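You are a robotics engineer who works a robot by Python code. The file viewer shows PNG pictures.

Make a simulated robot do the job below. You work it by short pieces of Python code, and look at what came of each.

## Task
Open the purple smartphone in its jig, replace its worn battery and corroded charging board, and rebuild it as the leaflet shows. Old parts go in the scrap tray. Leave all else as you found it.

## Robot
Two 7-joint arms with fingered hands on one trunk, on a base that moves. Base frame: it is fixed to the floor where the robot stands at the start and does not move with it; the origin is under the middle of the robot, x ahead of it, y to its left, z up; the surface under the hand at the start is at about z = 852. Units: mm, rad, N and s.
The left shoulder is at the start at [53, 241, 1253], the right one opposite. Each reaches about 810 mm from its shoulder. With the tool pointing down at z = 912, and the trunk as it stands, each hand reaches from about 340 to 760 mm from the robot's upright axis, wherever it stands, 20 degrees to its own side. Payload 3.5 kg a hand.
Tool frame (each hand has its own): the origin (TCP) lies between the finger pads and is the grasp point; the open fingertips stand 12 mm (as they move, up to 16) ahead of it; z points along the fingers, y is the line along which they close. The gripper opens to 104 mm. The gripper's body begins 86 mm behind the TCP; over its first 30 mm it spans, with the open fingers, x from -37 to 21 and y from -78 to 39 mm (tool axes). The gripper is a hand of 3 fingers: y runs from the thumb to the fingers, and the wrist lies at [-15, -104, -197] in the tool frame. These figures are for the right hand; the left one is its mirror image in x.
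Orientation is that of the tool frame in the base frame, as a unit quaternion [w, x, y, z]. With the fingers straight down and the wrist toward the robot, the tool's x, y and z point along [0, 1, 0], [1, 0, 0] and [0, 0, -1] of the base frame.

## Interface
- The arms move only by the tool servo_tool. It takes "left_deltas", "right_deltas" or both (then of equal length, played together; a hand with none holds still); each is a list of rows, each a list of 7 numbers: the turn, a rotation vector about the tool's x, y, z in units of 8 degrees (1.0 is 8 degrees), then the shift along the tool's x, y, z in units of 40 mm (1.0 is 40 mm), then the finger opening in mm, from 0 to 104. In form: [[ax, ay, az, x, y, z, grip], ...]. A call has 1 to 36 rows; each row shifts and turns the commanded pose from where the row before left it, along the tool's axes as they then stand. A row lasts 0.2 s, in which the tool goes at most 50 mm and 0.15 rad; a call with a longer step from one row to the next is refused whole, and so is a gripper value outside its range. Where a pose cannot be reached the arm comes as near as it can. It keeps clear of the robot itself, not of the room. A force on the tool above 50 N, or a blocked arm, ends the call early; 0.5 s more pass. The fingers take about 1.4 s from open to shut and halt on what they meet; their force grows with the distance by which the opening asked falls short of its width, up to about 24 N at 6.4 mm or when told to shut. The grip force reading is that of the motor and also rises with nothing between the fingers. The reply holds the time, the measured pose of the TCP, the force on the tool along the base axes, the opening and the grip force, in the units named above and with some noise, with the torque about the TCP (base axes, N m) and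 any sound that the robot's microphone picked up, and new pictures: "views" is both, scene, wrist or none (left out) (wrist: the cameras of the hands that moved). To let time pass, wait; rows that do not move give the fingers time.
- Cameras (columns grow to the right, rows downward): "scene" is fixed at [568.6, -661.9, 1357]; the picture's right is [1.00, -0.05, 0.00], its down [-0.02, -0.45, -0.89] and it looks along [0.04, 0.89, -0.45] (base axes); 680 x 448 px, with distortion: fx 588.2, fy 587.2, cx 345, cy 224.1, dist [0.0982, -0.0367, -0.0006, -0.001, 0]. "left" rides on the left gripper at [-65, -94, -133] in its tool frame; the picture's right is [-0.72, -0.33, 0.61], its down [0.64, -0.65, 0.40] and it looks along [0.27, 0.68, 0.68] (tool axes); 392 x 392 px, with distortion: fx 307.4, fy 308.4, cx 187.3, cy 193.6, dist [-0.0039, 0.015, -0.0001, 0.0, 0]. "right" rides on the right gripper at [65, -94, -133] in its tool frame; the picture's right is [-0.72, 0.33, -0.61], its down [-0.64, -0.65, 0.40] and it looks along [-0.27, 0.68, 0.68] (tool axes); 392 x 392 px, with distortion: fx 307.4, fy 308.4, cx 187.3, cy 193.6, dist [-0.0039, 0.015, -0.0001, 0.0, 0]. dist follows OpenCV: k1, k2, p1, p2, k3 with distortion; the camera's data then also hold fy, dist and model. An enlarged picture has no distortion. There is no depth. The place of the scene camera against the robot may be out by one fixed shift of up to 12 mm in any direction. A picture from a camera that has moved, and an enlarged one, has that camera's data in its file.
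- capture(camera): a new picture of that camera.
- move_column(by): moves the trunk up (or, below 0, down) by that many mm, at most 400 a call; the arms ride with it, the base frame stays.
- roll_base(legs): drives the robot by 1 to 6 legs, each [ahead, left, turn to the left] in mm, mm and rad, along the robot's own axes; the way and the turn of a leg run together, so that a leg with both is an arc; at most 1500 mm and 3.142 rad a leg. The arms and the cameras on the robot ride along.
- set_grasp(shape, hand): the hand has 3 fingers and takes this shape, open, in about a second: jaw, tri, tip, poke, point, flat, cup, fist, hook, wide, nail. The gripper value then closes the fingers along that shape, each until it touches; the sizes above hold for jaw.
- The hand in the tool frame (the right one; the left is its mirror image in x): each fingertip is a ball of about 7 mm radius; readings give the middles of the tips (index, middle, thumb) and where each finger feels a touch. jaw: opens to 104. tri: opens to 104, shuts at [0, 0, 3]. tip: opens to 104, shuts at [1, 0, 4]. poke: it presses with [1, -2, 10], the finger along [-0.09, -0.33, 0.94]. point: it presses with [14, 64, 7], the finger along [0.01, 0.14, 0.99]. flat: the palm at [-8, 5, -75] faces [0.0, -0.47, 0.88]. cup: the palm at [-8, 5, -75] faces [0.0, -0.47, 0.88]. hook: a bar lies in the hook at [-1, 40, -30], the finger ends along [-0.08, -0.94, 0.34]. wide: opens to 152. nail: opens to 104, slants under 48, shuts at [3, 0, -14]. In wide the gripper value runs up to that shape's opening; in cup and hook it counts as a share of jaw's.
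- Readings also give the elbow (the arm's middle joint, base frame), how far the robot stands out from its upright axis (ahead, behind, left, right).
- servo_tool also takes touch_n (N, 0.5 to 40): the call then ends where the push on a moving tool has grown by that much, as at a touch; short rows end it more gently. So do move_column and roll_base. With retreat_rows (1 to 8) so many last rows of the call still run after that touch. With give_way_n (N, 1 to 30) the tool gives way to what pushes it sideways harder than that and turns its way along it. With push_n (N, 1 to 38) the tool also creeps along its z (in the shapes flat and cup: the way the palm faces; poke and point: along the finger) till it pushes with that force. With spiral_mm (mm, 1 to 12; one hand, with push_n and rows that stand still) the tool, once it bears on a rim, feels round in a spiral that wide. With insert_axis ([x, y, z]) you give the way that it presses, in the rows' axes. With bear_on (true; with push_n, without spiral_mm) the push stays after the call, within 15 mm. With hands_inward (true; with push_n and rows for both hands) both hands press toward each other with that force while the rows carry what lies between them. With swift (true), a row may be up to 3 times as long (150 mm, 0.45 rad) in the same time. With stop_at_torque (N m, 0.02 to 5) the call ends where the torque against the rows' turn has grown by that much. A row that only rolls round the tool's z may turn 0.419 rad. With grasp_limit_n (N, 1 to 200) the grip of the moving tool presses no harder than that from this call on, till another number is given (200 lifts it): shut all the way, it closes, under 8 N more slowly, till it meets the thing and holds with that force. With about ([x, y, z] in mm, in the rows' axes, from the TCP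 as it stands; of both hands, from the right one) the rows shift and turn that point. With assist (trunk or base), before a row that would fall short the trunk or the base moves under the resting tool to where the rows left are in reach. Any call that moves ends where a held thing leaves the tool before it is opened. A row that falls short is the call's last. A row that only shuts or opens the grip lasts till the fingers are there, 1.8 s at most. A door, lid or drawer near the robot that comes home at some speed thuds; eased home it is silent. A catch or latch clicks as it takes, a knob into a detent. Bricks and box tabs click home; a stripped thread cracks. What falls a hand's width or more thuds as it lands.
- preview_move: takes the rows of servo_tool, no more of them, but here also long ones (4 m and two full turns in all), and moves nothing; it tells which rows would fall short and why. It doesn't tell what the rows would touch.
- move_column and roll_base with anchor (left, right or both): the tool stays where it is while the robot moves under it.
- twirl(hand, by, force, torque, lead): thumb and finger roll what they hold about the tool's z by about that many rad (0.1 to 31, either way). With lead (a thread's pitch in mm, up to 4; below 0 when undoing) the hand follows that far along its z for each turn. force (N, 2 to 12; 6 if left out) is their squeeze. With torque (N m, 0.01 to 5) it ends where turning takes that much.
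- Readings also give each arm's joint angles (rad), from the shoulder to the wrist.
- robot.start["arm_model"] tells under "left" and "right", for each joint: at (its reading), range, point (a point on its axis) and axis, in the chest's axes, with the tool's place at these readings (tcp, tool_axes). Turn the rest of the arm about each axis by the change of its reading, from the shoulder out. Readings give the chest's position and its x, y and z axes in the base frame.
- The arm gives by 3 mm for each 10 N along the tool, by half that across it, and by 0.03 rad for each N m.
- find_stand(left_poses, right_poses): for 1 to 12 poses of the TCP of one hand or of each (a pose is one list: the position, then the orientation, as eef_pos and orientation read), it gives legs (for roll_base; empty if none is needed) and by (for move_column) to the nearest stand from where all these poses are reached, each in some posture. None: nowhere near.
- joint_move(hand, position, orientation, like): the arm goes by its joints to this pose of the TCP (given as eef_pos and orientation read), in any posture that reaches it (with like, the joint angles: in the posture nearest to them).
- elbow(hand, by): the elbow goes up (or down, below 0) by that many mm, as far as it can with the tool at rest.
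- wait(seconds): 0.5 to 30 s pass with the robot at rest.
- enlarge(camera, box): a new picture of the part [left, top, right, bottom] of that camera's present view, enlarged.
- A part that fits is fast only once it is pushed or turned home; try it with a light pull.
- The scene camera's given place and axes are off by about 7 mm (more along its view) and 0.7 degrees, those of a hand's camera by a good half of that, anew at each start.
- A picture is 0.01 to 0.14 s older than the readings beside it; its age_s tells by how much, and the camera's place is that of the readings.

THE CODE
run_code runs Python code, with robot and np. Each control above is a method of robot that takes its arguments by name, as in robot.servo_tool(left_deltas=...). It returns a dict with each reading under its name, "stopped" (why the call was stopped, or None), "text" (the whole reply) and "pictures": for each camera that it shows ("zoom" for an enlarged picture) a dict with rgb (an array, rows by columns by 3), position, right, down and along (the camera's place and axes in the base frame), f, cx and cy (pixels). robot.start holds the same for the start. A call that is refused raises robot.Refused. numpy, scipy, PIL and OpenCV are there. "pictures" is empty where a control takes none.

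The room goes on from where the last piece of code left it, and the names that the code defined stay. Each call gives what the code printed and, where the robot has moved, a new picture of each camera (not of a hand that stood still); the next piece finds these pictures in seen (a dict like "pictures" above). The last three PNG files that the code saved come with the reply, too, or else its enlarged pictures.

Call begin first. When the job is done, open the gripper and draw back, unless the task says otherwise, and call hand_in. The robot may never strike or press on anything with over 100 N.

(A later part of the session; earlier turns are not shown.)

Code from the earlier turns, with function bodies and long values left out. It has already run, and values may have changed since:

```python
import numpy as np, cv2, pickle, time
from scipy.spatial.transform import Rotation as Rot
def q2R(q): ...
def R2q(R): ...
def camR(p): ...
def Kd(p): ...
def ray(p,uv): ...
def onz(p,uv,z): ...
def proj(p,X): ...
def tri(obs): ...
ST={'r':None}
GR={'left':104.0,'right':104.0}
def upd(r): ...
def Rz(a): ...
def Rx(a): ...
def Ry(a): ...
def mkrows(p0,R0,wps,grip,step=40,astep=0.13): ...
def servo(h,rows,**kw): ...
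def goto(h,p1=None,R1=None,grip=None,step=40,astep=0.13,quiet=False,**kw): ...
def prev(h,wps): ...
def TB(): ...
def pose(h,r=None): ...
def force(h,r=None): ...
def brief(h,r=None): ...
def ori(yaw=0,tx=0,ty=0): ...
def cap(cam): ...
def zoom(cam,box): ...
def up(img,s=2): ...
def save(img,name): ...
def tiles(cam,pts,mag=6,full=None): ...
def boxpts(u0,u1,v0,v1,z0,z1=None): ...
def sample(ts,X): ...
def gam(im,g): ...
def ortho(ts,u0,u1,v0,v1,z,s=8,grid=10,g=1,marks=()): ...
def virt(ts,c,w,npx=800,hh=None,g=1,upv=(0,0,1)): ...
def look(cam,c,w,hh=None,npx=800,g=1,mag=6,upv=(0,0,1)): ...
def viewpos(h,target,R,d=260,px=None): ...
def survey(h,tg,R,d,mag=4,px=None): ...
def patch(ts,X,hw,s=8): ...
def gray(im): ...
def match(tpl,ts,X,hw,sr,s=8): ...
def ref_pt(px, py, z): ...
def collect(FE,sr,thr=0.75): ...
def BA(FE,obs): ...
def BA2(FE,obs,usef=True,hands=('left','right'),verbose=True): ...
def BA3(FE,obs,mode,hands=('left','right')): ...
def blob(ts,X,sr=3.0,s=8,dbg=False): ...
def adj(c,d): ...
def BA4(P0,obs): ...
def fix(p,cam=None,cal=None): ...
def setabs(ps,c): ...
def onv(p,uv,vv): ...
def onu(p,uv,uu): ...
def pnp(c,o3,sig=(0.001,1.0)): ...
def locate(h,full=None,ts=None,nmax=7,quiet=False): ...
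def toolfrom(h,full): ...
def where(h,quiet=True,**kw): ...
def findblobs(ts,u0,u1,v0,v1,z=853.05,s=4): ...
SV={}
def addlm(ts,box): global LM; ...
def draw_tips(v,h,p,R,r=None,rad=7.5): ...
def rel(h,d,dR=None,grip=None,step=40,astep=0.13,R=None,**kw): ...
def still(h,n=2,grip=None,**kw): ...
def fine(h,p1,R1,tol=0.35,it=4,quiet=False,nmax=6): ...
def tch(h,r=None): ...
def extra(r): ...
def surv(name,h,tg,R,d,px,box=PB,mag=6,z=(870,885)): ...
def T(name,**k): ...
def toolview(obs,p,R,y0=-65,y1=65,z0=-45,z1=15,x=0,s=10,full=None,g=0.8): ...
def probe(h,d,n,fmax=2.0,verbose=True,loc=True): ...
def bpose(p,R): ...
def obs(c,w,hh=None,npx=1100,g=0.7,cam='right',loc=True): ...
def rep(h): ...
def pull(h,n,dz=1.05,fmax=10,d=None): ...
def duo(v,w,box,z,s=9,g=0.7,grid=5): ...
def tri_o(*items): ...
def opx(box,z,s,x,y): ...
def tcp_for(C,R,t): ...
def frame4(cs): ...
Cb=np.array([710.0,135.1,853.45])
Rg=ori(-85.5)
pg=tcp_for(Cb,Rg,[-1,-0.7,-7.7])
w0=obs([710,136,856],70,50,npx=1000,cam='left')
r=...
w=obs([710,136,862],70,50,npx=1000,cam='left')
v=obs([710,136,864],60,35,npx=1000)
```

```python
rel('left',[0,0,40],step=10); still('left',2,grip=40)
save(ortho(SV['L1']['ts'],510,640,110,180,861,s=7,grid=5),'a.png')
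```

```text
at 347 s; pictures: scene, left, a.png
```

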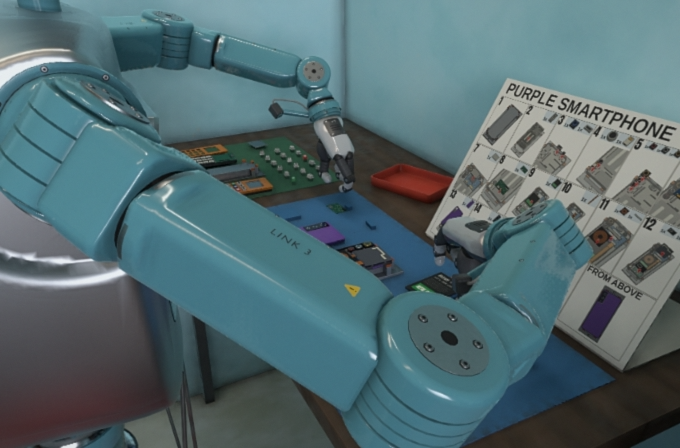

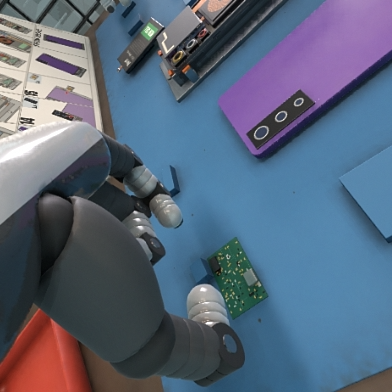

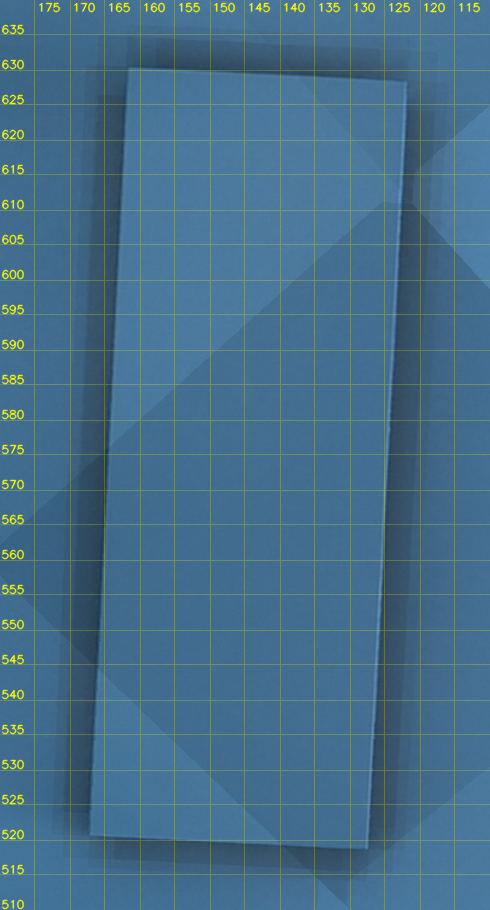

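```python
def avgtouch(h,n=6):
    T=[[],[],[]];F=[];G=[];TP=[]
    for i in range(n):
        r=still(h,2); t=r.get(h+'_touch') or [None]*3
        for k in range(3):
            if t[k] is not None: T[k].append(t[k])
        F.append(force(h)); G.append((r[h+'_finger_gap'],r[h+'_finger_force'])); TP.append(r[h+'_fingertips'])
    m=[np.mean(t,0) if t else None for t in T]
    print('   idx',m[0],'mid',m[1],'th',m[2],'F',np.mean(F,0),'gap,gf',np.mean(G,0),'tips',np.mean(TP,0)[[0,2]].ravel()); return m
Cp=np.array([574.5,144.6,861.])
goto('left',Cp+[1,0,15],ori(-92.9),grip=42,quiet=True)
for dy in (0,8,-8):
    Rg=ori(-92.9+dy); pg=tcp_for(Cp,Rg,[-1,-0.7,-9.3])
    fine('left',pg+[0,0,4],Rg,tol=0.6,quiet=True,it=2); rel('left',[0,0,-4]); p,R,n=where('left',nmax=4); print(dy,'top in tool',R.T@(Cp-p),np.degrees(Rot.from_matrix(R@Rg.T).as_rotvec()))
    still('left',2,grip=25,grasp_limit_n=4); avgtouch('left')
    if dy==0:
        for i in range(5): rel('left',[0,0,1.05]); avgtouch('left',2)
    still('left',2,grip=42); rel('left',[0,0,5])
save(np.zeros((4,4,3),np.uint8),'a.png')
```

```text
0 top in tool [-1.43 -1.34 -9.75] [-0.04 -0.1   0.12]
   idx [ 1.88 19.08 -8.02] mid None th [  2.9  -20.98  -7.1 ] F [0.46 0.21 1.  ] gap,gf [34.1   3.82] tips [ -1.9  23.8 -12.8  -1.1 -25.9 -15.3]
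   idx [ 3.25 20.25 -6.8 ] mid None th [  1.2  -20.05  -7.1 ] F [-0.02  0.18 -0.82] gap,gf [33.8  4. ] tips [ -1.5  23.8 -12.8  -2.1 -25.8 -14.9]
STOPPED: stopped in row 1 (left hand): the held thing left the tool; the commanded pose is now the measured one
STOPPED: stopped in row 1 (left hand): the held thing left the tool; the commanded pose is now the measured one
   idx None mid None th None F [ 0.17  0.04 -0.06] gap,gf [25.2  0.1] tips [ -1.5  20.  -13.8  -2.1 -20.6 -16. ]
   idx None mid None th None F [0.25 0.06 0.04] gap,gf [25.2   0.15] tips [ -1.5  20.  -13.8  -2.1 -20.6 -16. ]
   idx None mid None th None F [-0.03 -0.16 -0.2 ] gap,gf [25.2  0. ] tips [ -1.5  20.  -13.8  -2.1 -20.6 -16. ]
   idx None mid None th None F [-0.07 -0.05 -0.18] gap,gf [25.2  0.1] tips [ -1.5  20.  -13.8  -2.1 -20.6 -16. ]
8 top in tool [-1.28  0.43 -9.81] [0.11 0.09 0.32]
   idx [ 3.2  20.95 -7.87] mid None th [ -7.05 -20.95  -8.07] F [-0.23 -2.4   0.7 ] gap,gf [35.6   4.18] tips [ -2.1  25.1 -13.1  -1.2 -26.2 -14.7]
-8 top in tool [-0.8  -0.79 -9.54] [ 0.03 -0.12 -0.03]
   idx [-2.87 20.32 -7.08] mid None th [  1.9  -21.05  -7.13] F [0.4  1.02 1.3 ] gap,gf [35.2   3.88] tips [ -1.1  24.2 -14.5  -0.3 -25.1 -15.6]
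at 381 s; pictures: scene, left
```

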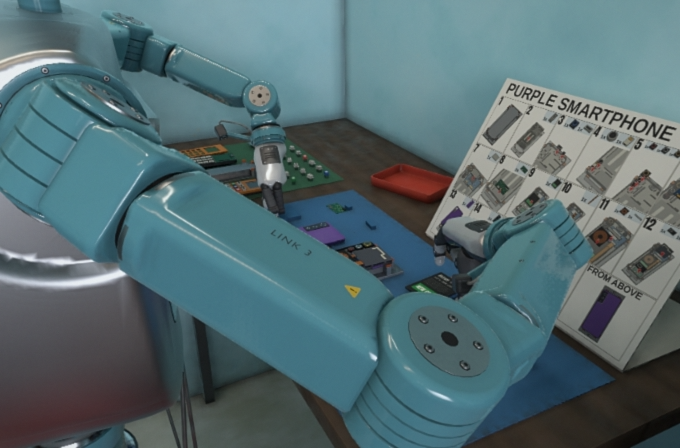

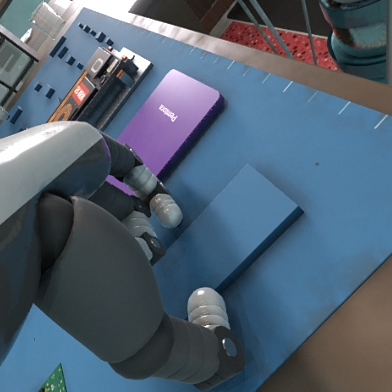

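```python
rel('left',[0,0,70],step=20); goto('left',[680,-110,935],ori(-90),grip=47,quiet=True); upd(robot.wait(seconds=0.5))
v=obs([652,-118,883],80,50,npx=1200); w=obs([652,-118,883],80,70,cam='left')
box=(618,685,-150,-80); save(np.vstack([duo(v,w,box,883)[:,:1200],v['rgb'][100:680]]),'a.png'); pv,pw=v,w
```

```text
at 385 s; pictures: scene, left, a.png
```

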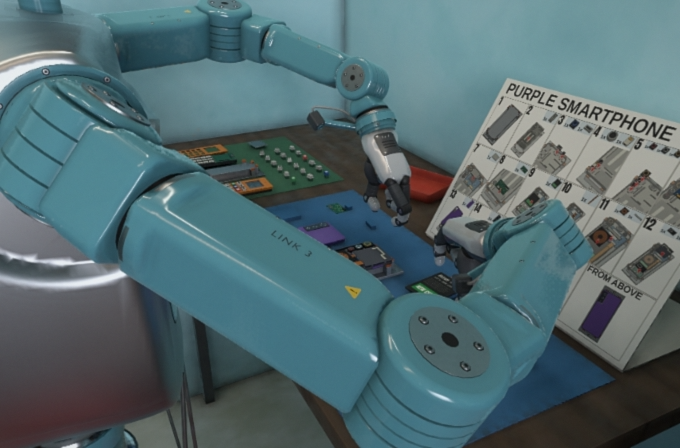

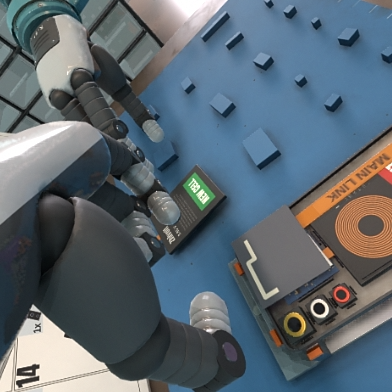

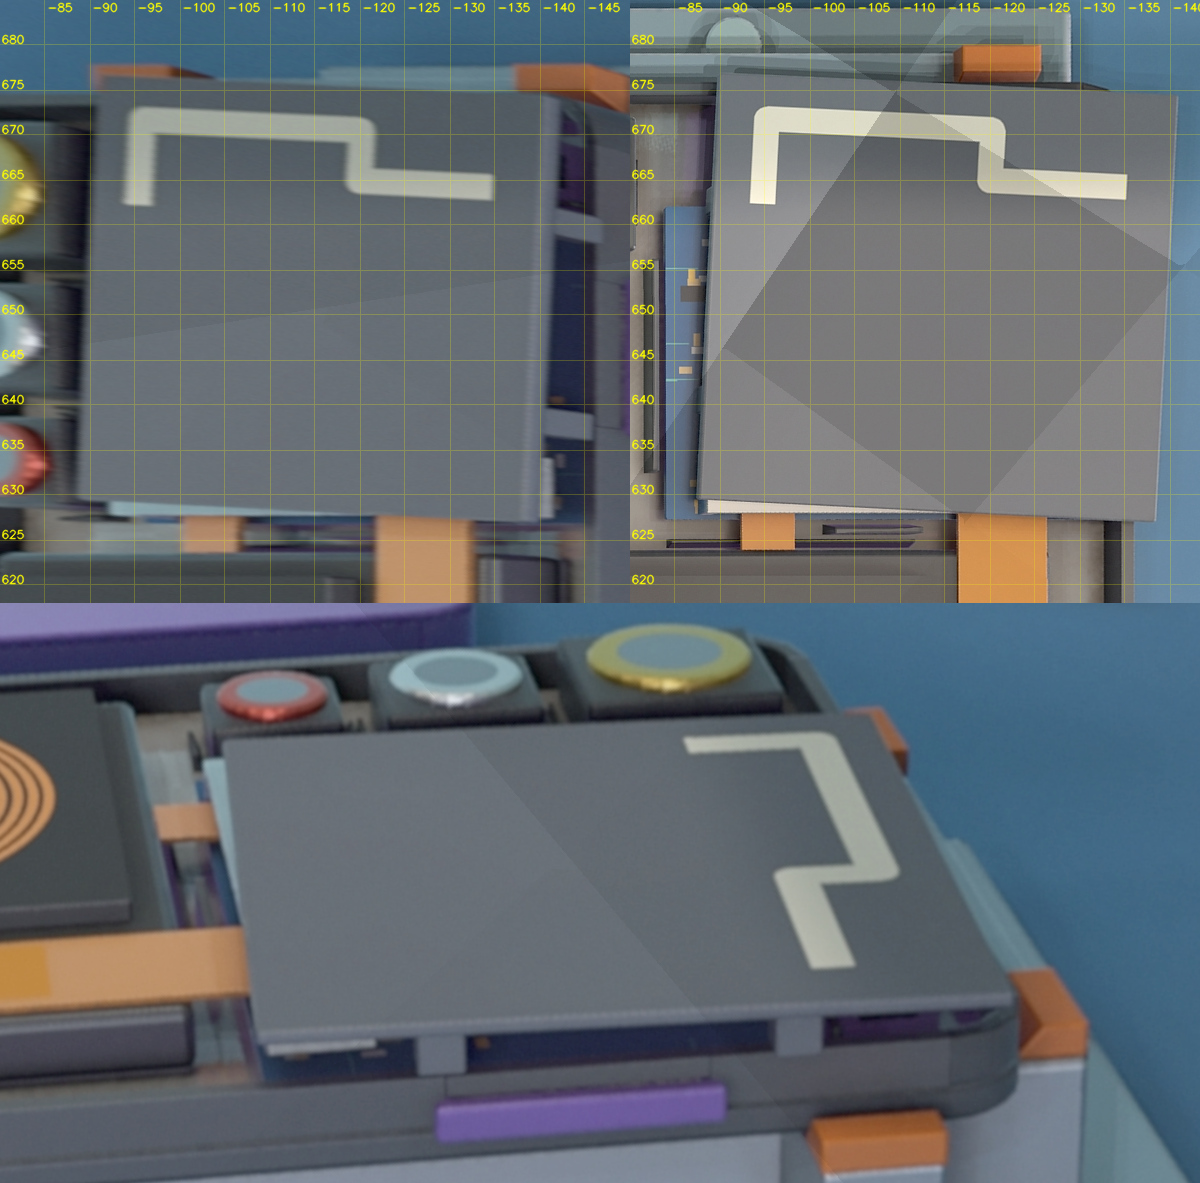

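```python
C=np.array([651.75,-114.2,882.2]); Rg=ori(-96.7); pg=tcp_for(C,Rg,[-1,-0.7,-8.7]); print(pg)
still('left',2,grip=52); still('left',2,grip=47.5)
goto('left',pg+[0,0,15],Rg,quiet=True); fine('left',pg+[0,0,5.25],Rg,tol=0.5)
p,f=probe('left',[0,0,-1.05],5,0.7); print('plate bottom in tool',Rg.T@(C-p))
r=still('left',2,grip=38,grasp_limit_n=3.5); avgtouch('left',3)
v=obs([651,-114,884],80,35,npx=1100); w=obs([651,-114,884],80,60,npx=1100,cam='left'); save(np.vstack([v['rgb'],w['rgb']]),'a.png')
```

```text
[ 652.66 -115.01  873.5 ]
 fine left n 6 e [ 1.25  0.1  -8.14] er [-0.28 -0.07  0.12]
 fine left n 6 e [-0.25  0.69  0.34] er [-0.28 -0.16 -0.01]
 fine left n 6 e [-0.41  0.14 -0.71] er [0.41 0.08 0.02]
 fine left n 6 e [-0.51 -0.23  0.45] er [-0.26 -0.16 -0.02]
 fine left n 6 e [ 0.03 -0.4  -0.22] er [-0.06  0.33 -0.01]
   0 [ 652.12 -115.62  878.25] F [-0.14  0.37  0.88] gap 52.2 [None, None, [4.2, -26.1, -3.4]]
plate bottom in tool [-0.54 -1.36 -3.95]
   idx None mid None th [  4.03 -26.    -4.  ] F [ 0.04 -0.27  0.6 ] gap,gf [52.1   3.53] tips [ -1.6  30.1 -10.8  -0.4 -31.5 -11.4]
at 399 s; pictures: scene, left, a.png
```

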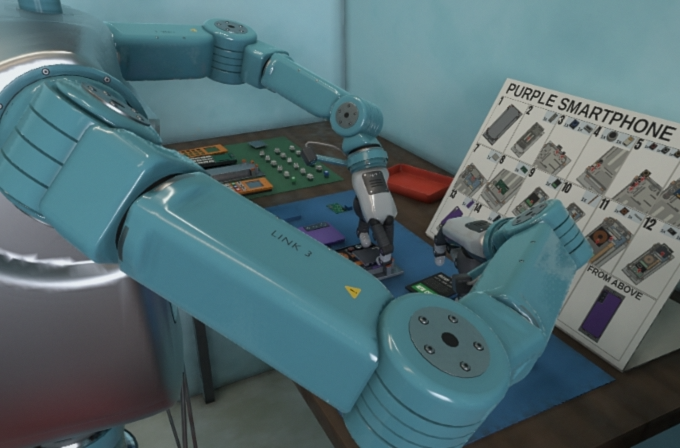

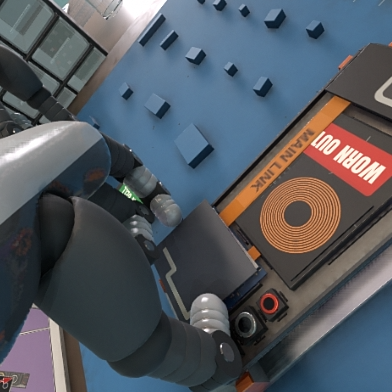

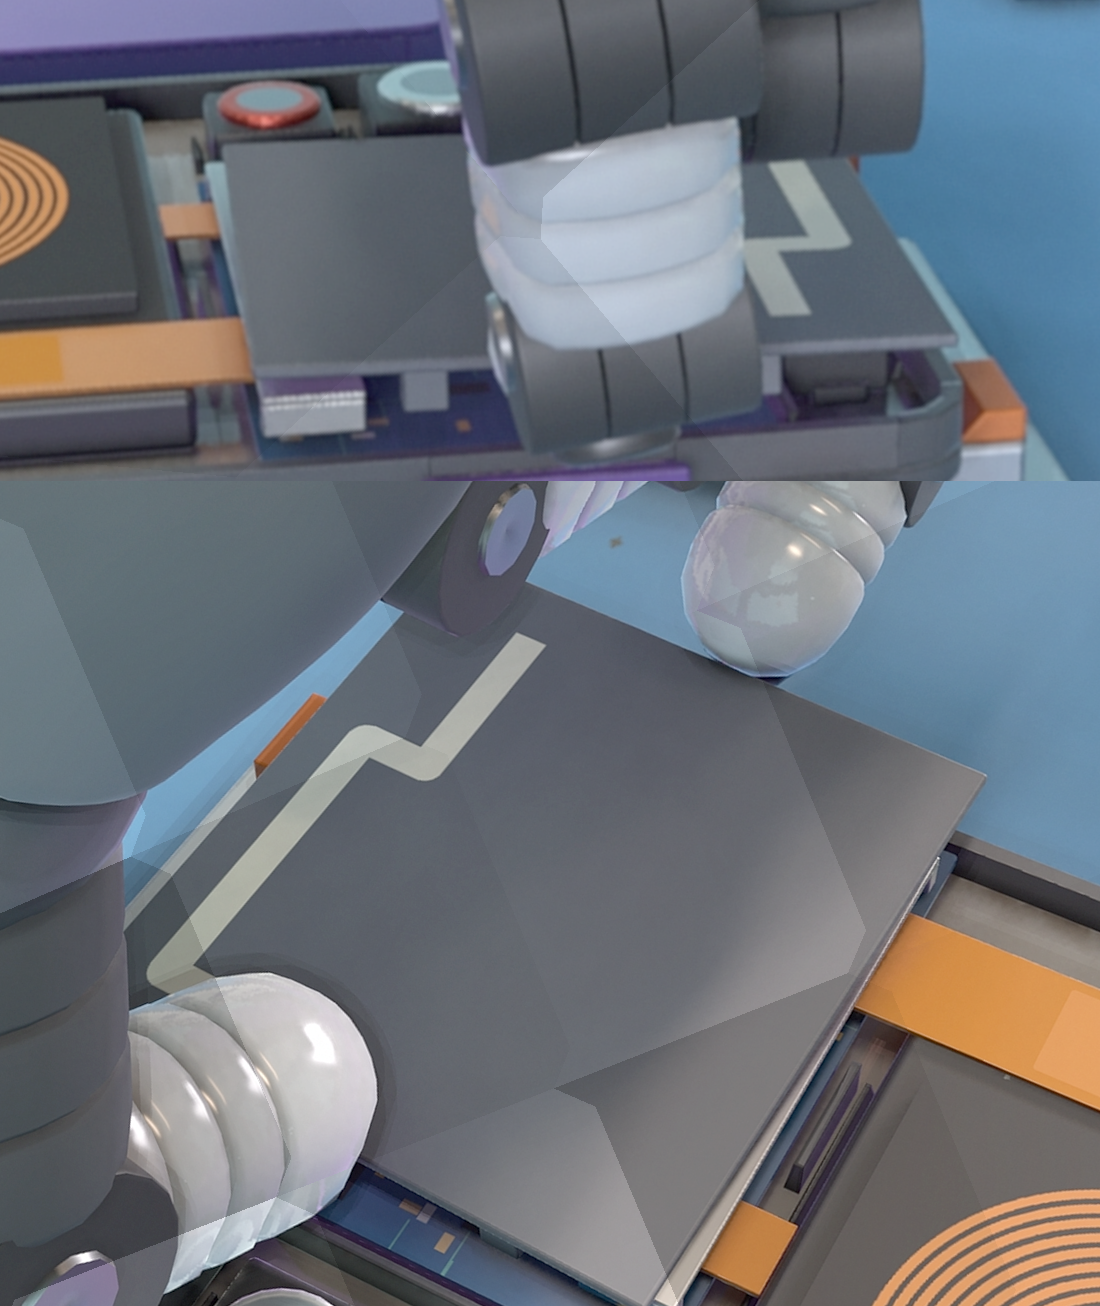

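```python
rel('left',[0,0,12],step=4); r=still('left',3,grip=42,grasp_limit_n=200); rep('left'); r=still('left',3,grip=47.5); rep('left'); print(r['left_fingertips'])
rel('left',[25,0,30]); upd(robot.wait(seconds=0.5))
v=obs([652,-118,883],80,50,npx=1200); w=obs([652,-118,883],80,70,cam='left')
box=(618,685,-150,-80); save(duo(v,w,box,883),'a.png'); pv,pw=v,w
```

```text
STOPPED: stopped in row 3 (left hand): the held thing left the tool; the commanded pose is now the measured one
   left p [ 653.47 -114.63  883.7 ] F [-0.02  0.11  0.03] gap 42.0 gf 0.1 None
   left p [ 653.47 -114.63  883.7 ] F [ 0.08  0.16 -0.02] gap 47.5 gf 0.1 None
[[-1.6, 30.7, -13.4], [9.6, -4.2, -47.5], [-1.3, -31.1, -14.2]]
at 403 s; pictures: scene, left, a.png
```

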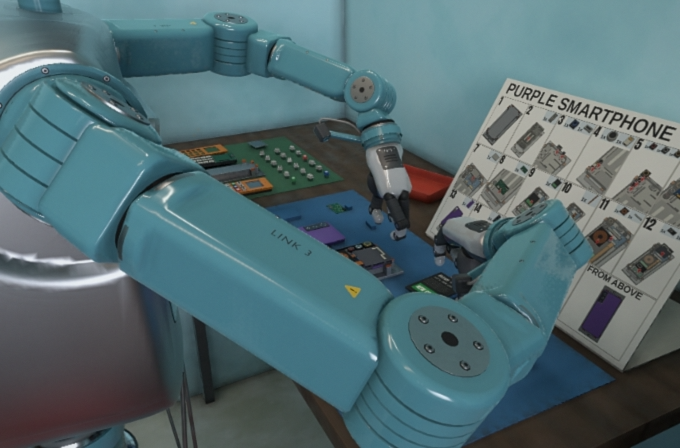

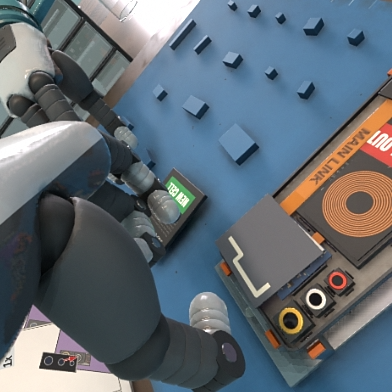

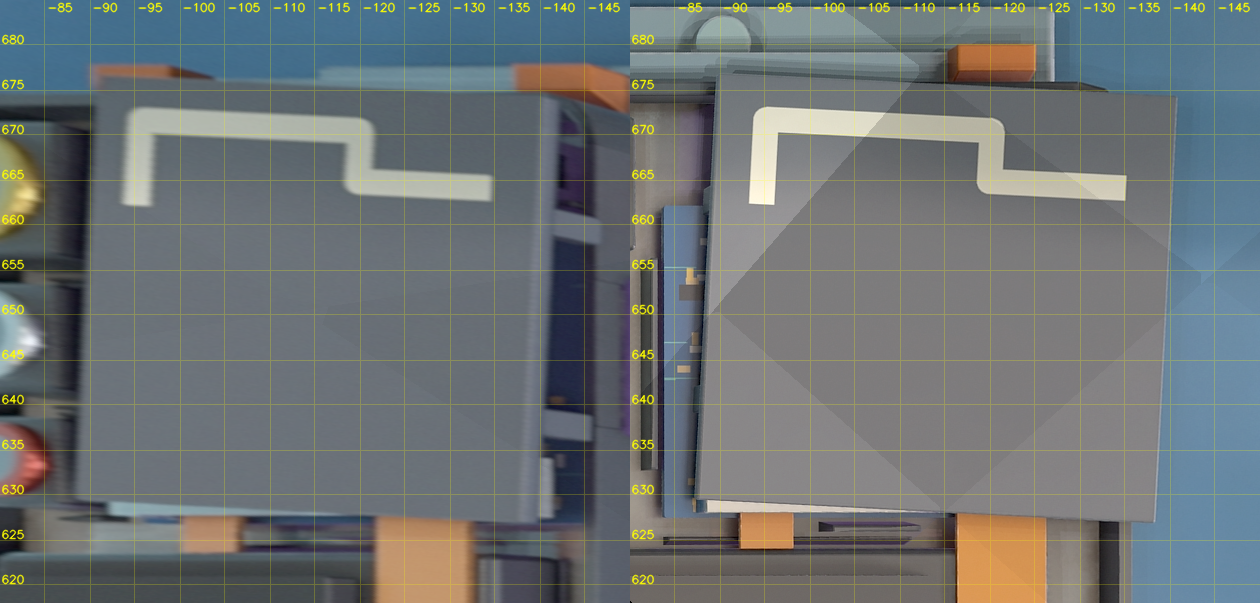

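```python
C=np.array([651.5,-119.5,882.27]); Rg=ori(-5.7); pg=tcp_for(C,Rg,[-1,-0.2,-8.7]); print(pg)
still('left',3,grip=40,grasp_limit_n=200); still('left',3,grip=46)
goto('left',pg+[0,0,50],Rg,quiet=True); goto('left',pg+[0,0,15],Rg,quiet=True); fine('left',pg+[0,0,5.25],Rg,tol=0.5)
p,f=probe('left',[0,0,-1.05],5,0.7); print('plate bottom in tool',Rg.T@(C-p))
v=obs([651,-119,884],80,30,npx=1400); save(v['rgb'],'a.png')
```

```text
[ 651.8  -118.52  873.57]
 fine left n 6 e [ 0.11 -0.4  -8.77] er [ 0.01 -0.33  0.23]
 fine left n 6 e [-1.15  1.18  0.33] er [-0.21  0.3   0.27]
 fine left n 6 e [-0.23 -0.97  0.26] er [ 0.28  0.12 -0.25]
 fine left n 6 e [ 0.72  0.04 -0.42] er [ 0.04 -0.37 -0.23]
 fine left n 6 e [-0.22  0.85  0.34] er [-0.2   0.23  0.31]
   0 [ 651.91 -119.07  877.38] F [-0.05  0.26  0.07] gap 45.1 None
   1 [ 651.83 -119.11  876.37] F [-0.13  0.2  -0.25] gap 45.1 None
   2 [ 651.87 -119.23  875.28] F [ 0.    0.51 -0.22] gap 45.1 None
   3 [ 652.34 -118.32  874.32] F [0.14 0.05 0.11] gap 45.1 None
   4 [ 652.53 -118.41  874.04] F [ 0.68 -0.07  1.99] gap 45.1 [None, None, [3.8, -30.7, -7.7]]
plate bottom in tool [-1.19 -0.91 -8.23]
at 418 s; pictures: scene, left, a.png
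```

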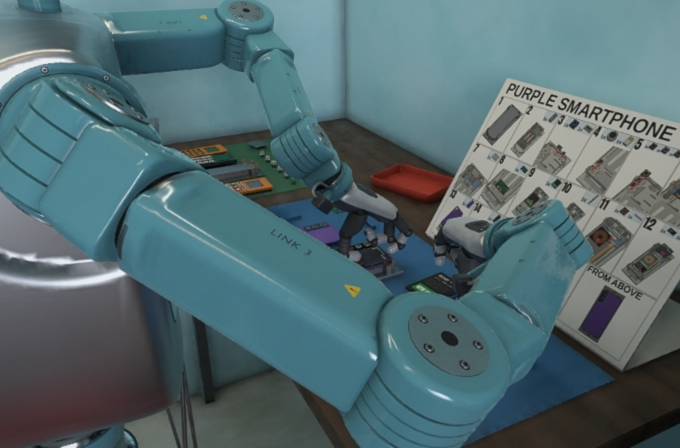

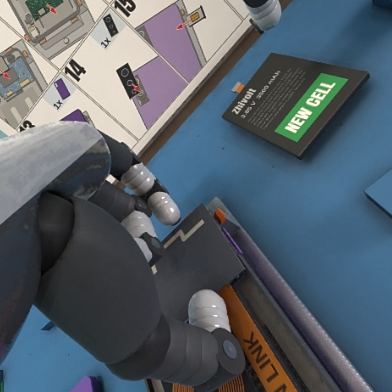

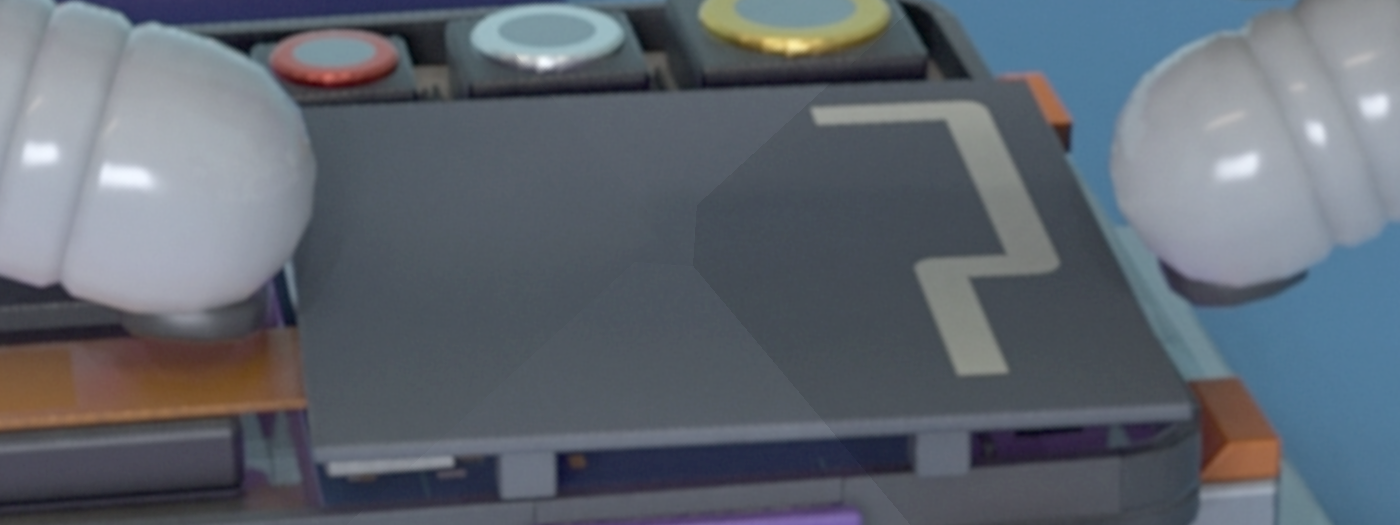

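```python
rel('left',[0,0,3.15]); rel('left',[-1,-3.6,0])
p,f=probe('left',[0,0,-1.05],4,0.7); print('plate bottom in tool',Rg.T@(C-p))
r=still('left',2,grip=34,grasp_limit_n=3.5); avgtouch('left',3)
v=obs([651,-119,884],80,30,npx=1400); save(v['rgb'],'a.png')
```

```text
0 [ 651.09 -122.95  875.41] F [-0.3  -0.01 -0.12] gap 44.6 None
   1 [ 651.07 -123.    874.38] F [-0.09 -0.09 -0.6 ] gap 44.6 None
   2 [ 651.   -122.91  873.65] F [ 0.19  0.18 -0.21] gap 44.8 None
   3 [ 651.11 -123.15  873.27] F [ 0.16 -0.77  1.21] gap 45.3 [None, None, [1.9, -24.4, -5.8]]
plate bottom in tool [ 3.68  0.03 -9.  ]
   idx [ 1.   23.57 -7.7 ] mid None th [ -1.97 -24.23  -9.17] F [-0.74  0.11  2.37] gap,gf [42.    3.33] tips [ -1.   28.2 -13.9  -1.2 -27.5 -15.1]
at 428 s; pictures: scene, left, a.png
```

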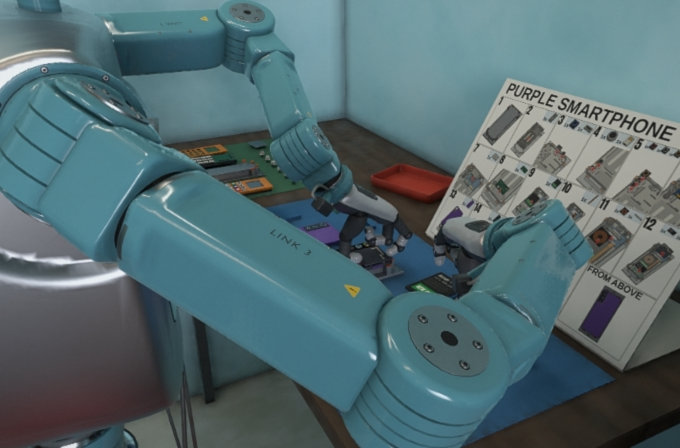

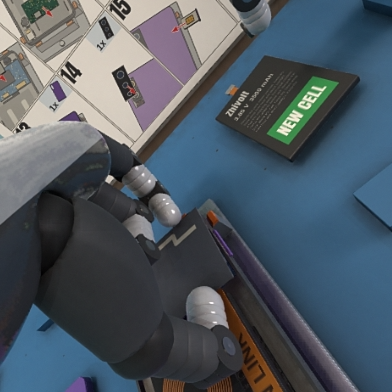

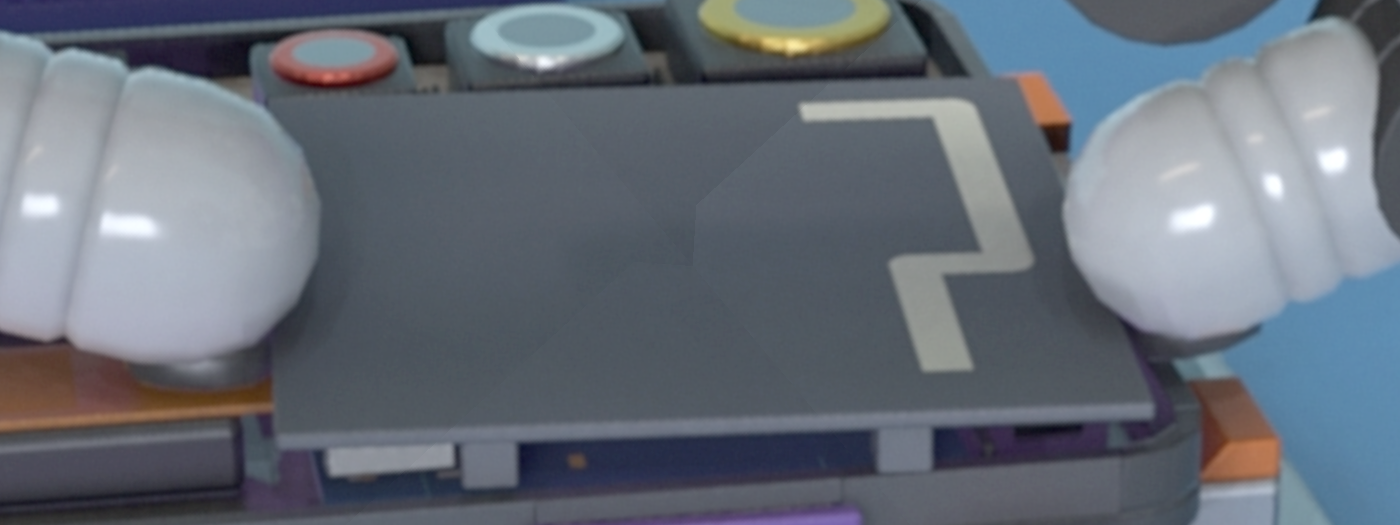

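```python
for i in range(5):
    r=rel('left',[0,0,1.3]); extra(r)
    if r['stopped']: break
    avgtouch('left',2)
v=obs([651,-119,887],80,30,npx=1400); save(v['rgb'],'a.png')
```

```text
idx [ 2.45 24.5  -7.7 ] mid None th [ -2.85 -23.1   -9.1 ] F [-0.02  0.05  0.07] gap,gf [42.1  3.4] tips [ -1.   28.2 -13.9  -1.2 -27.5 -15.1]
   idx [ 1.95 23.75 -8.  ] mid None th [ -2.8  -23.85  -8.95] F [-0.18  0.27  0.08] gap,gf [41.8  3.7] tips [ -1.   28.2 -13.9  -1.2 -27.5 -15.1]
   idx [ 1.9  23.45 -8.15] mid None th [ -1.95 -24.15  -8.85] F [ 0.14 -0.14  0.06] gap,gf [41.8  3.9] tips [ -1.   28.2 -13.9  -1.2 -27.5 -15.1]
   idx [ 2.1  23.85 -8.1 ] mid None th [ -1.6  -24.    -8.95] F [-0.15  0.07 -0.07] gap,gf [41.8  3.7] tips [ -1.   28.2 -13.9  -1.2 -27.5 -15.1]
   idx [ 2.1  24.2  -8.35] mid None th [ -1.8  -23.55  -9.05] F [-0.46  0.02 -0.03] gap,gf [41.8  3.6] tips [ -1.   28.2 -13.9  -1.2 -27.5 -15.1]
at 435 s; pictures: scene, left, a.png
```

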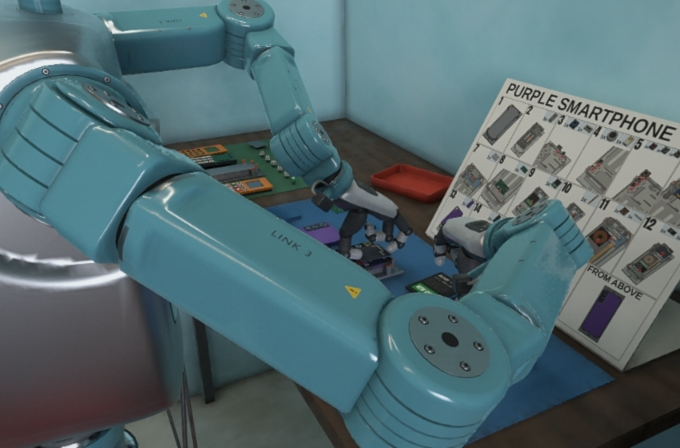

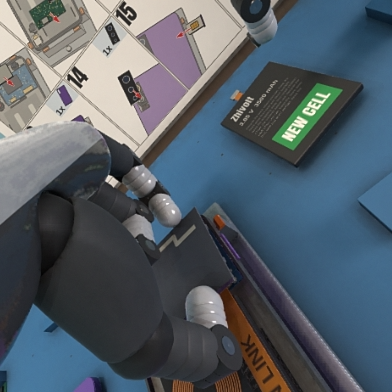

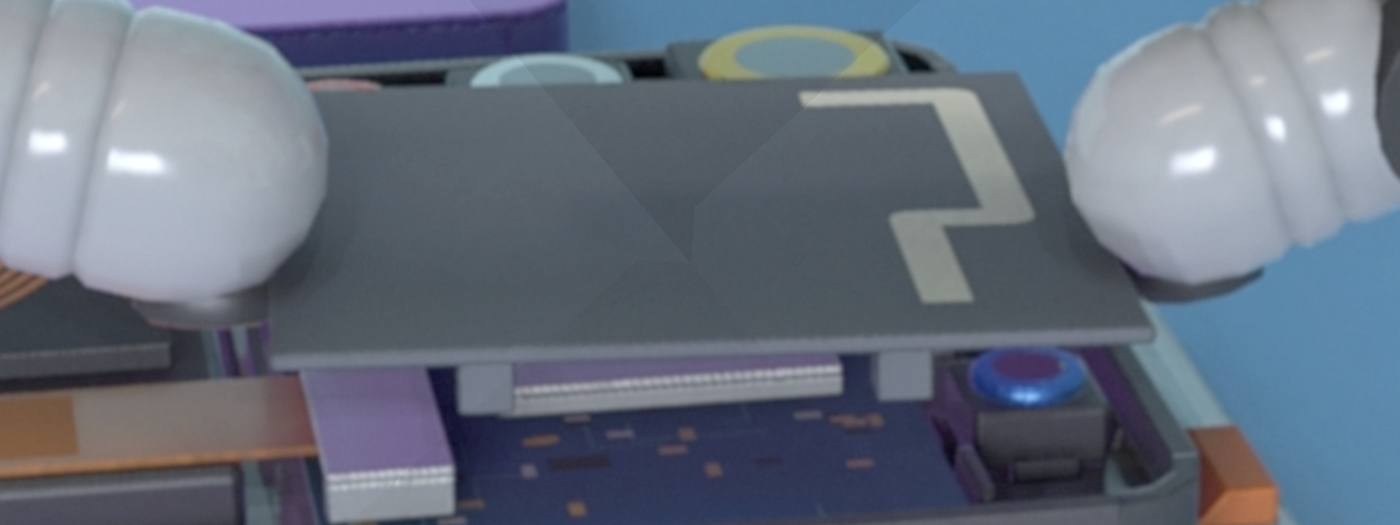

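```python
def ped(view,pts):
    o=view['position']; P=np.array([[u,v,853.] for u,v in pts]); P=o+(P-o)*((861-o[2])/(853-o[2])); c=P.mean(0); e=(P[0]-P[1])+(P[3]-P[2]); return c,np.degrees(np.arctan2(-e[0],e[1]))
fR=SV['R1']['full']; fL=SV['L1']['full']
PED={'A':ped(fR,[(630,-196.3),(627.3,-231),(605,-229.3),(607.6,-194.5)]),'B':ped(fR,[(624,-283.5),(627,-314),(610.5,-315.7),(607.5,-285)]),'C':ped(fR,[(719.8,-293),(717.3,-319),(689,-316.5),(691.5,-290.3)]),'D':ped(fR,[(561,-295),(563.3,-313),(551.3,-314.5),(549.2,-296.5)]),'E':ped(fL,[(740.3,41.8),(737.8,13.3),(728.3,14),(730.5,43)]),'F':ped(fL,[(738.3,127),(739.5,113.3),(730,112.3),(729,126.2)])}
for k,x in PED.items(): print(k,x)
rel('left',[0,0,10],step=4); rep('left')
rel('right',[0,-70,25]); 
p,R,n=where('left'); Cpl=p+R@np.array([7.5,0,-9]); print(Cpl)
d=PED['A'][0]-Cpl; rel('left',[d[0],d[1],0],step=8); rep('left')
rel('left',[0,0,d[2]+7],step=5); rep('left')
p,R,n=where('left'); Cpl=p+R@np.array([7.5,0,-9]); print(Cpl)
v=obs(Cpl,90,40,npx=1100); w=obs(Cpl,90,70,npx=1100,cam='left'); save(np.vstack([v['rgb'],w['rgb']]),'a.png')
```

```text
A (array([ 614.89, -215.82,  861.  ]), np.float64(-4.360878041270721))
B (array([ 614.67, -300.74,  861.  ]), np.float64(5.599339336520514))
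C (array([ 699.95, -305.78,  861.  ]), np.float64(-5.471409109595869))
D (array([ 554.93, -305.83,  861.  ]), np.float64(6.968256741378198))
E (array([729.92,  29.93, 861.  ]), np.float64(-4.672918637909222))
F (array([729.9 , 119.65, 861.  ]), np.float64(4.557419019714199))
   left p [ 649.86 -122.11  889.4 ] F [ 0.49  0.11 -0.3 ] gap 41.7 gf 3.5 [[2.0, 23.6, -7.8], None, [-1.4, -24.1, -8.3]]
[ 651.54 -115.03  898.1 ]
   left p [ 613.93 -222.85  889.1 ] F [0.4  0.15 0.3 ] gap 41.7 gf 3.5 [[1.5, 23.8, -7.3], None, [-0.6, -23.4, -7.4]]
   left p [ 613.77 -223.44  857.4 ] F [0.95 0.89 0.3 ] gap 41.4 gf 3.3 [[2.0, 23.5, -7.9], None, [-1.2, -24.5, -8.3]]
[ 614.21 -215.18  867.71]
at 442 s; pictures: scene, right, left, a.png
```

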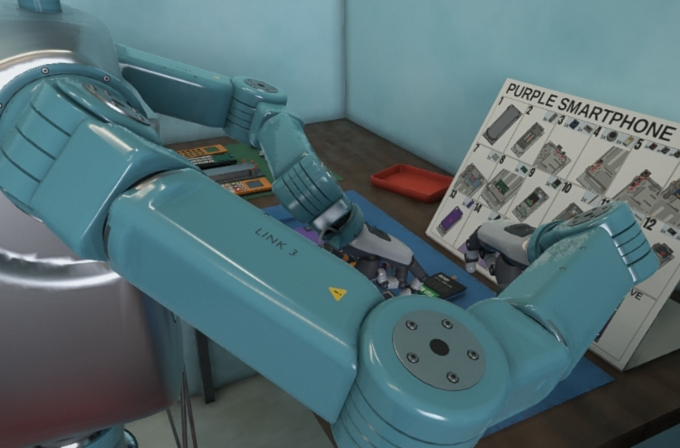

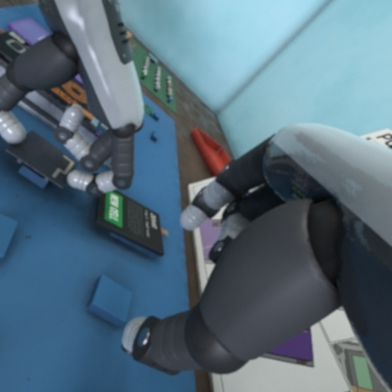

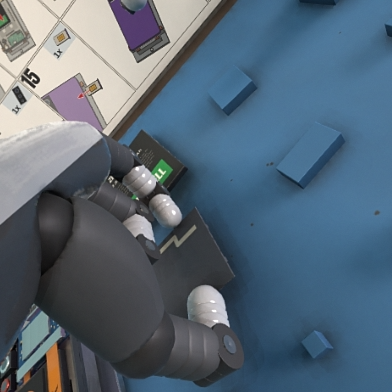

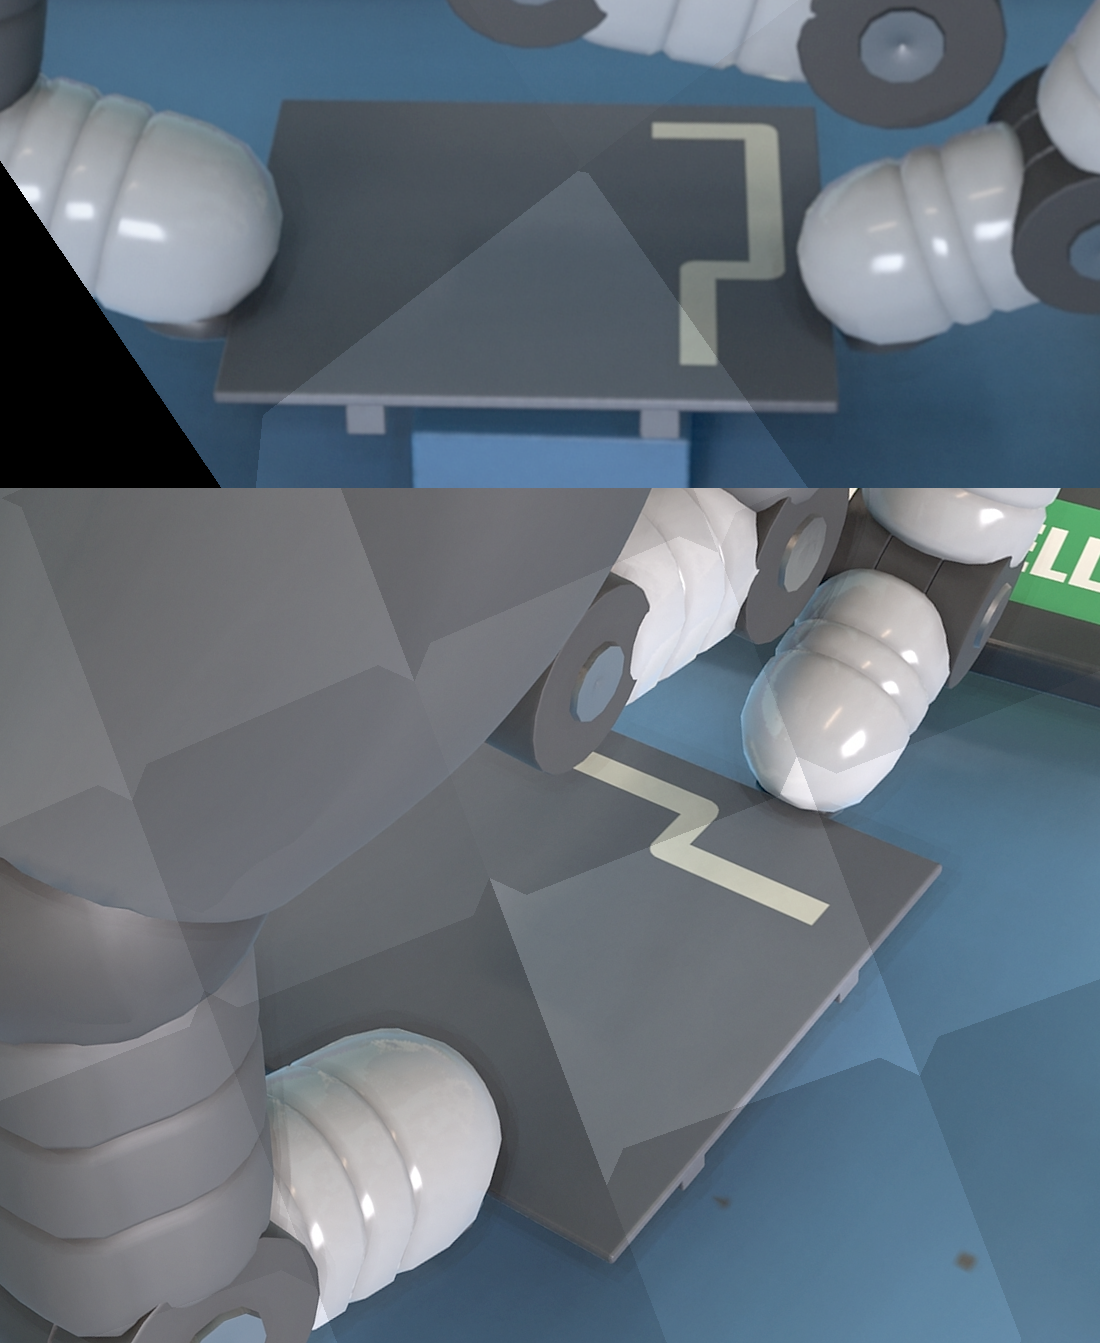

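```python
p,f=probe('left',[0,0,-1.05],6,0.6)
r=still('left',3,grip=47); rep('left')
rel('left',[0,0,-1.5]); rep('left')
rel('left',[0,0,12],step=2); rep('left')
rel('left',[0,0,45],step=10); upd(robot.wait(seconds=0.5))
v=obs(PED['A'][0],90,40,npx=1100); w=obs(PED['A'][0],90,70,npx=1100,cam='left'); save(np.vstack([v['rgb'],w['rgb']]),'a.png')
```

```text
0 [ 613.54 -222.62  857.91] F [-0.37  0.21  0.25] gap 41.3 [[1.7, 22.5, -8.0], None, [-2.4, -24.5, -8.6]]
locate: only 0 landmarks
   1 [ 610.11 -222.56  856.52] F [-0.43  0.09  0.03] gap 41.3 [[2.4, 22.8, -8.3], None, [-2.0, -24.0, -6.7]]
   2 [ 613.78 -222.59  855.62] F [-0.4   0.42  0.17] gap 41.4 [[3.0, 23.9, -7.9], None, [-1.8, -24.8, -7.6]]
   3 [ 613.78 -222.75  854.27] F [-0.23  0.34  0.16] gap 41.4 [[2.6, 23.0, -8.2], None, [-1.9, -24.4, -7.9]]
   4 [ 613.76 -222.82  853.41] F [-0.61  0.25  1.02] gap 41.4 [[3.2, 22.6, -7.4], None, [-3.2, -23.6, -7.5]]
   left p [ 613.36 -223.14  852.2 ] F [ 0.21 -0.11  0.12] gap 44.8 gf 0.1 None
   left p [ 614.43 -222.97  852.  ] F [-0.1   0.26  0.4 ] gap 44.8 gf 0.1 None
   left p [ 614.33 -221.72  864.  ] F [ 0.51 -0.34  0.2 ] gap 44.8 gf 0.1 None
at 454 s; pictures: scene, left, a.png
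```

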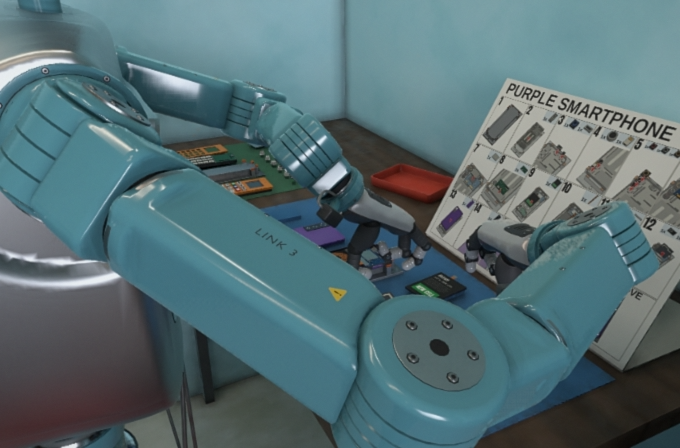

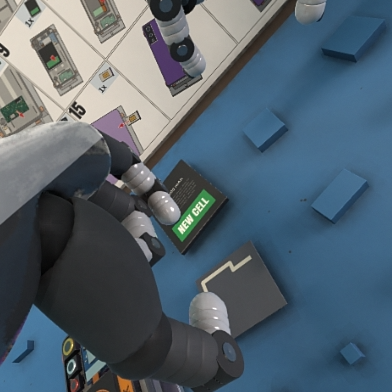

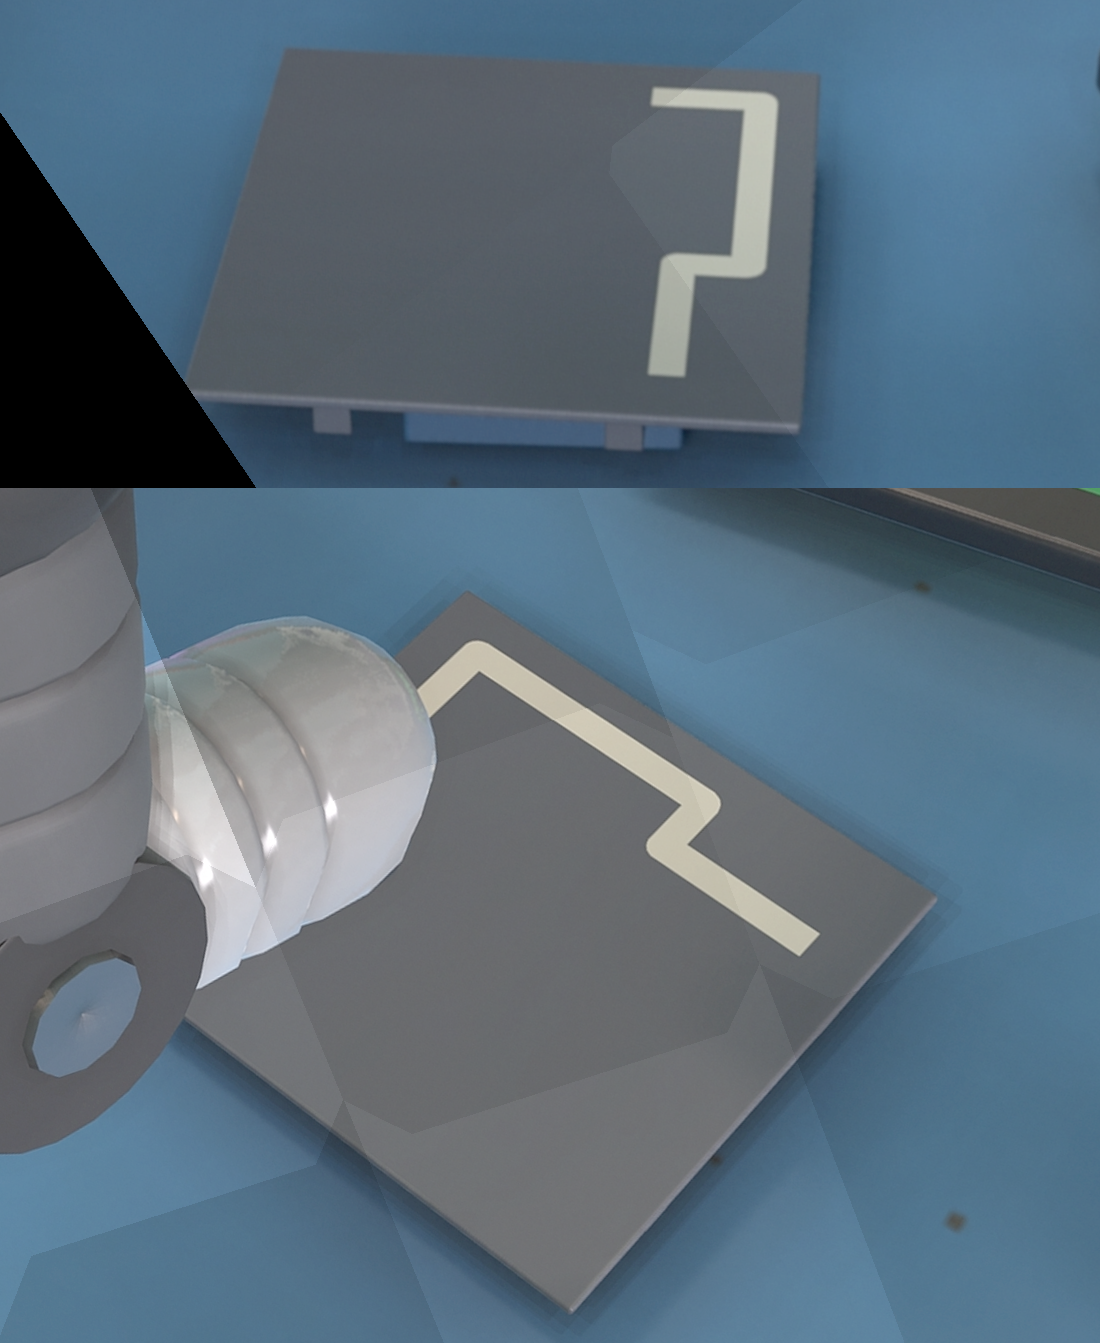

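```python
rel('left',[0,40,40])
TB_=(610,680,-145,-58)
ts=surv('P4','left',[640,-105,880],ori(-35,28,-8),220,(275,150),box=TB_)
save(ortho(ts,612,680,-142,-60,881.5,s=14,grid=5,g=0.7),'a.png')
ts=surv('P5','left',[632,-110,880],ori(0,-6,0),230,(260,110),box=(615,645,-142,-80))
a=virt(ts,[631,-110,880],64,1300,24,g=0.6)
ts=surv('P6','left',[632,-100,880],ori(-90,-6,0),230,(260,110),box=(612,665,-142,-80))
b=virt(ts,[636,-105,880],64,1300,36,g=0.6)
save(np.vstack([a['rgb'],b['rgb']]),'b.png')
```

```text
locate left n 7 d [ 0.38  1.43 -0.89] rot [-0.06  0.   -0.01] res 0.05
cam [ 619.5   -55.32 1088.23]
locate left n 5 d [1.2  0.4  0.24] rot [ 0.01  0.   -0.09] res 0.02
cam [ 454.99  -89.7  1017.02]
locate left n 7 d [-1.41  0.5   0.24] rot [-0.05 -0.05 -0.13] res 0.07
cam [ 648.74   77.55 1017.13]
at 463 s; pictures: scene, left, a.png, b.png
```

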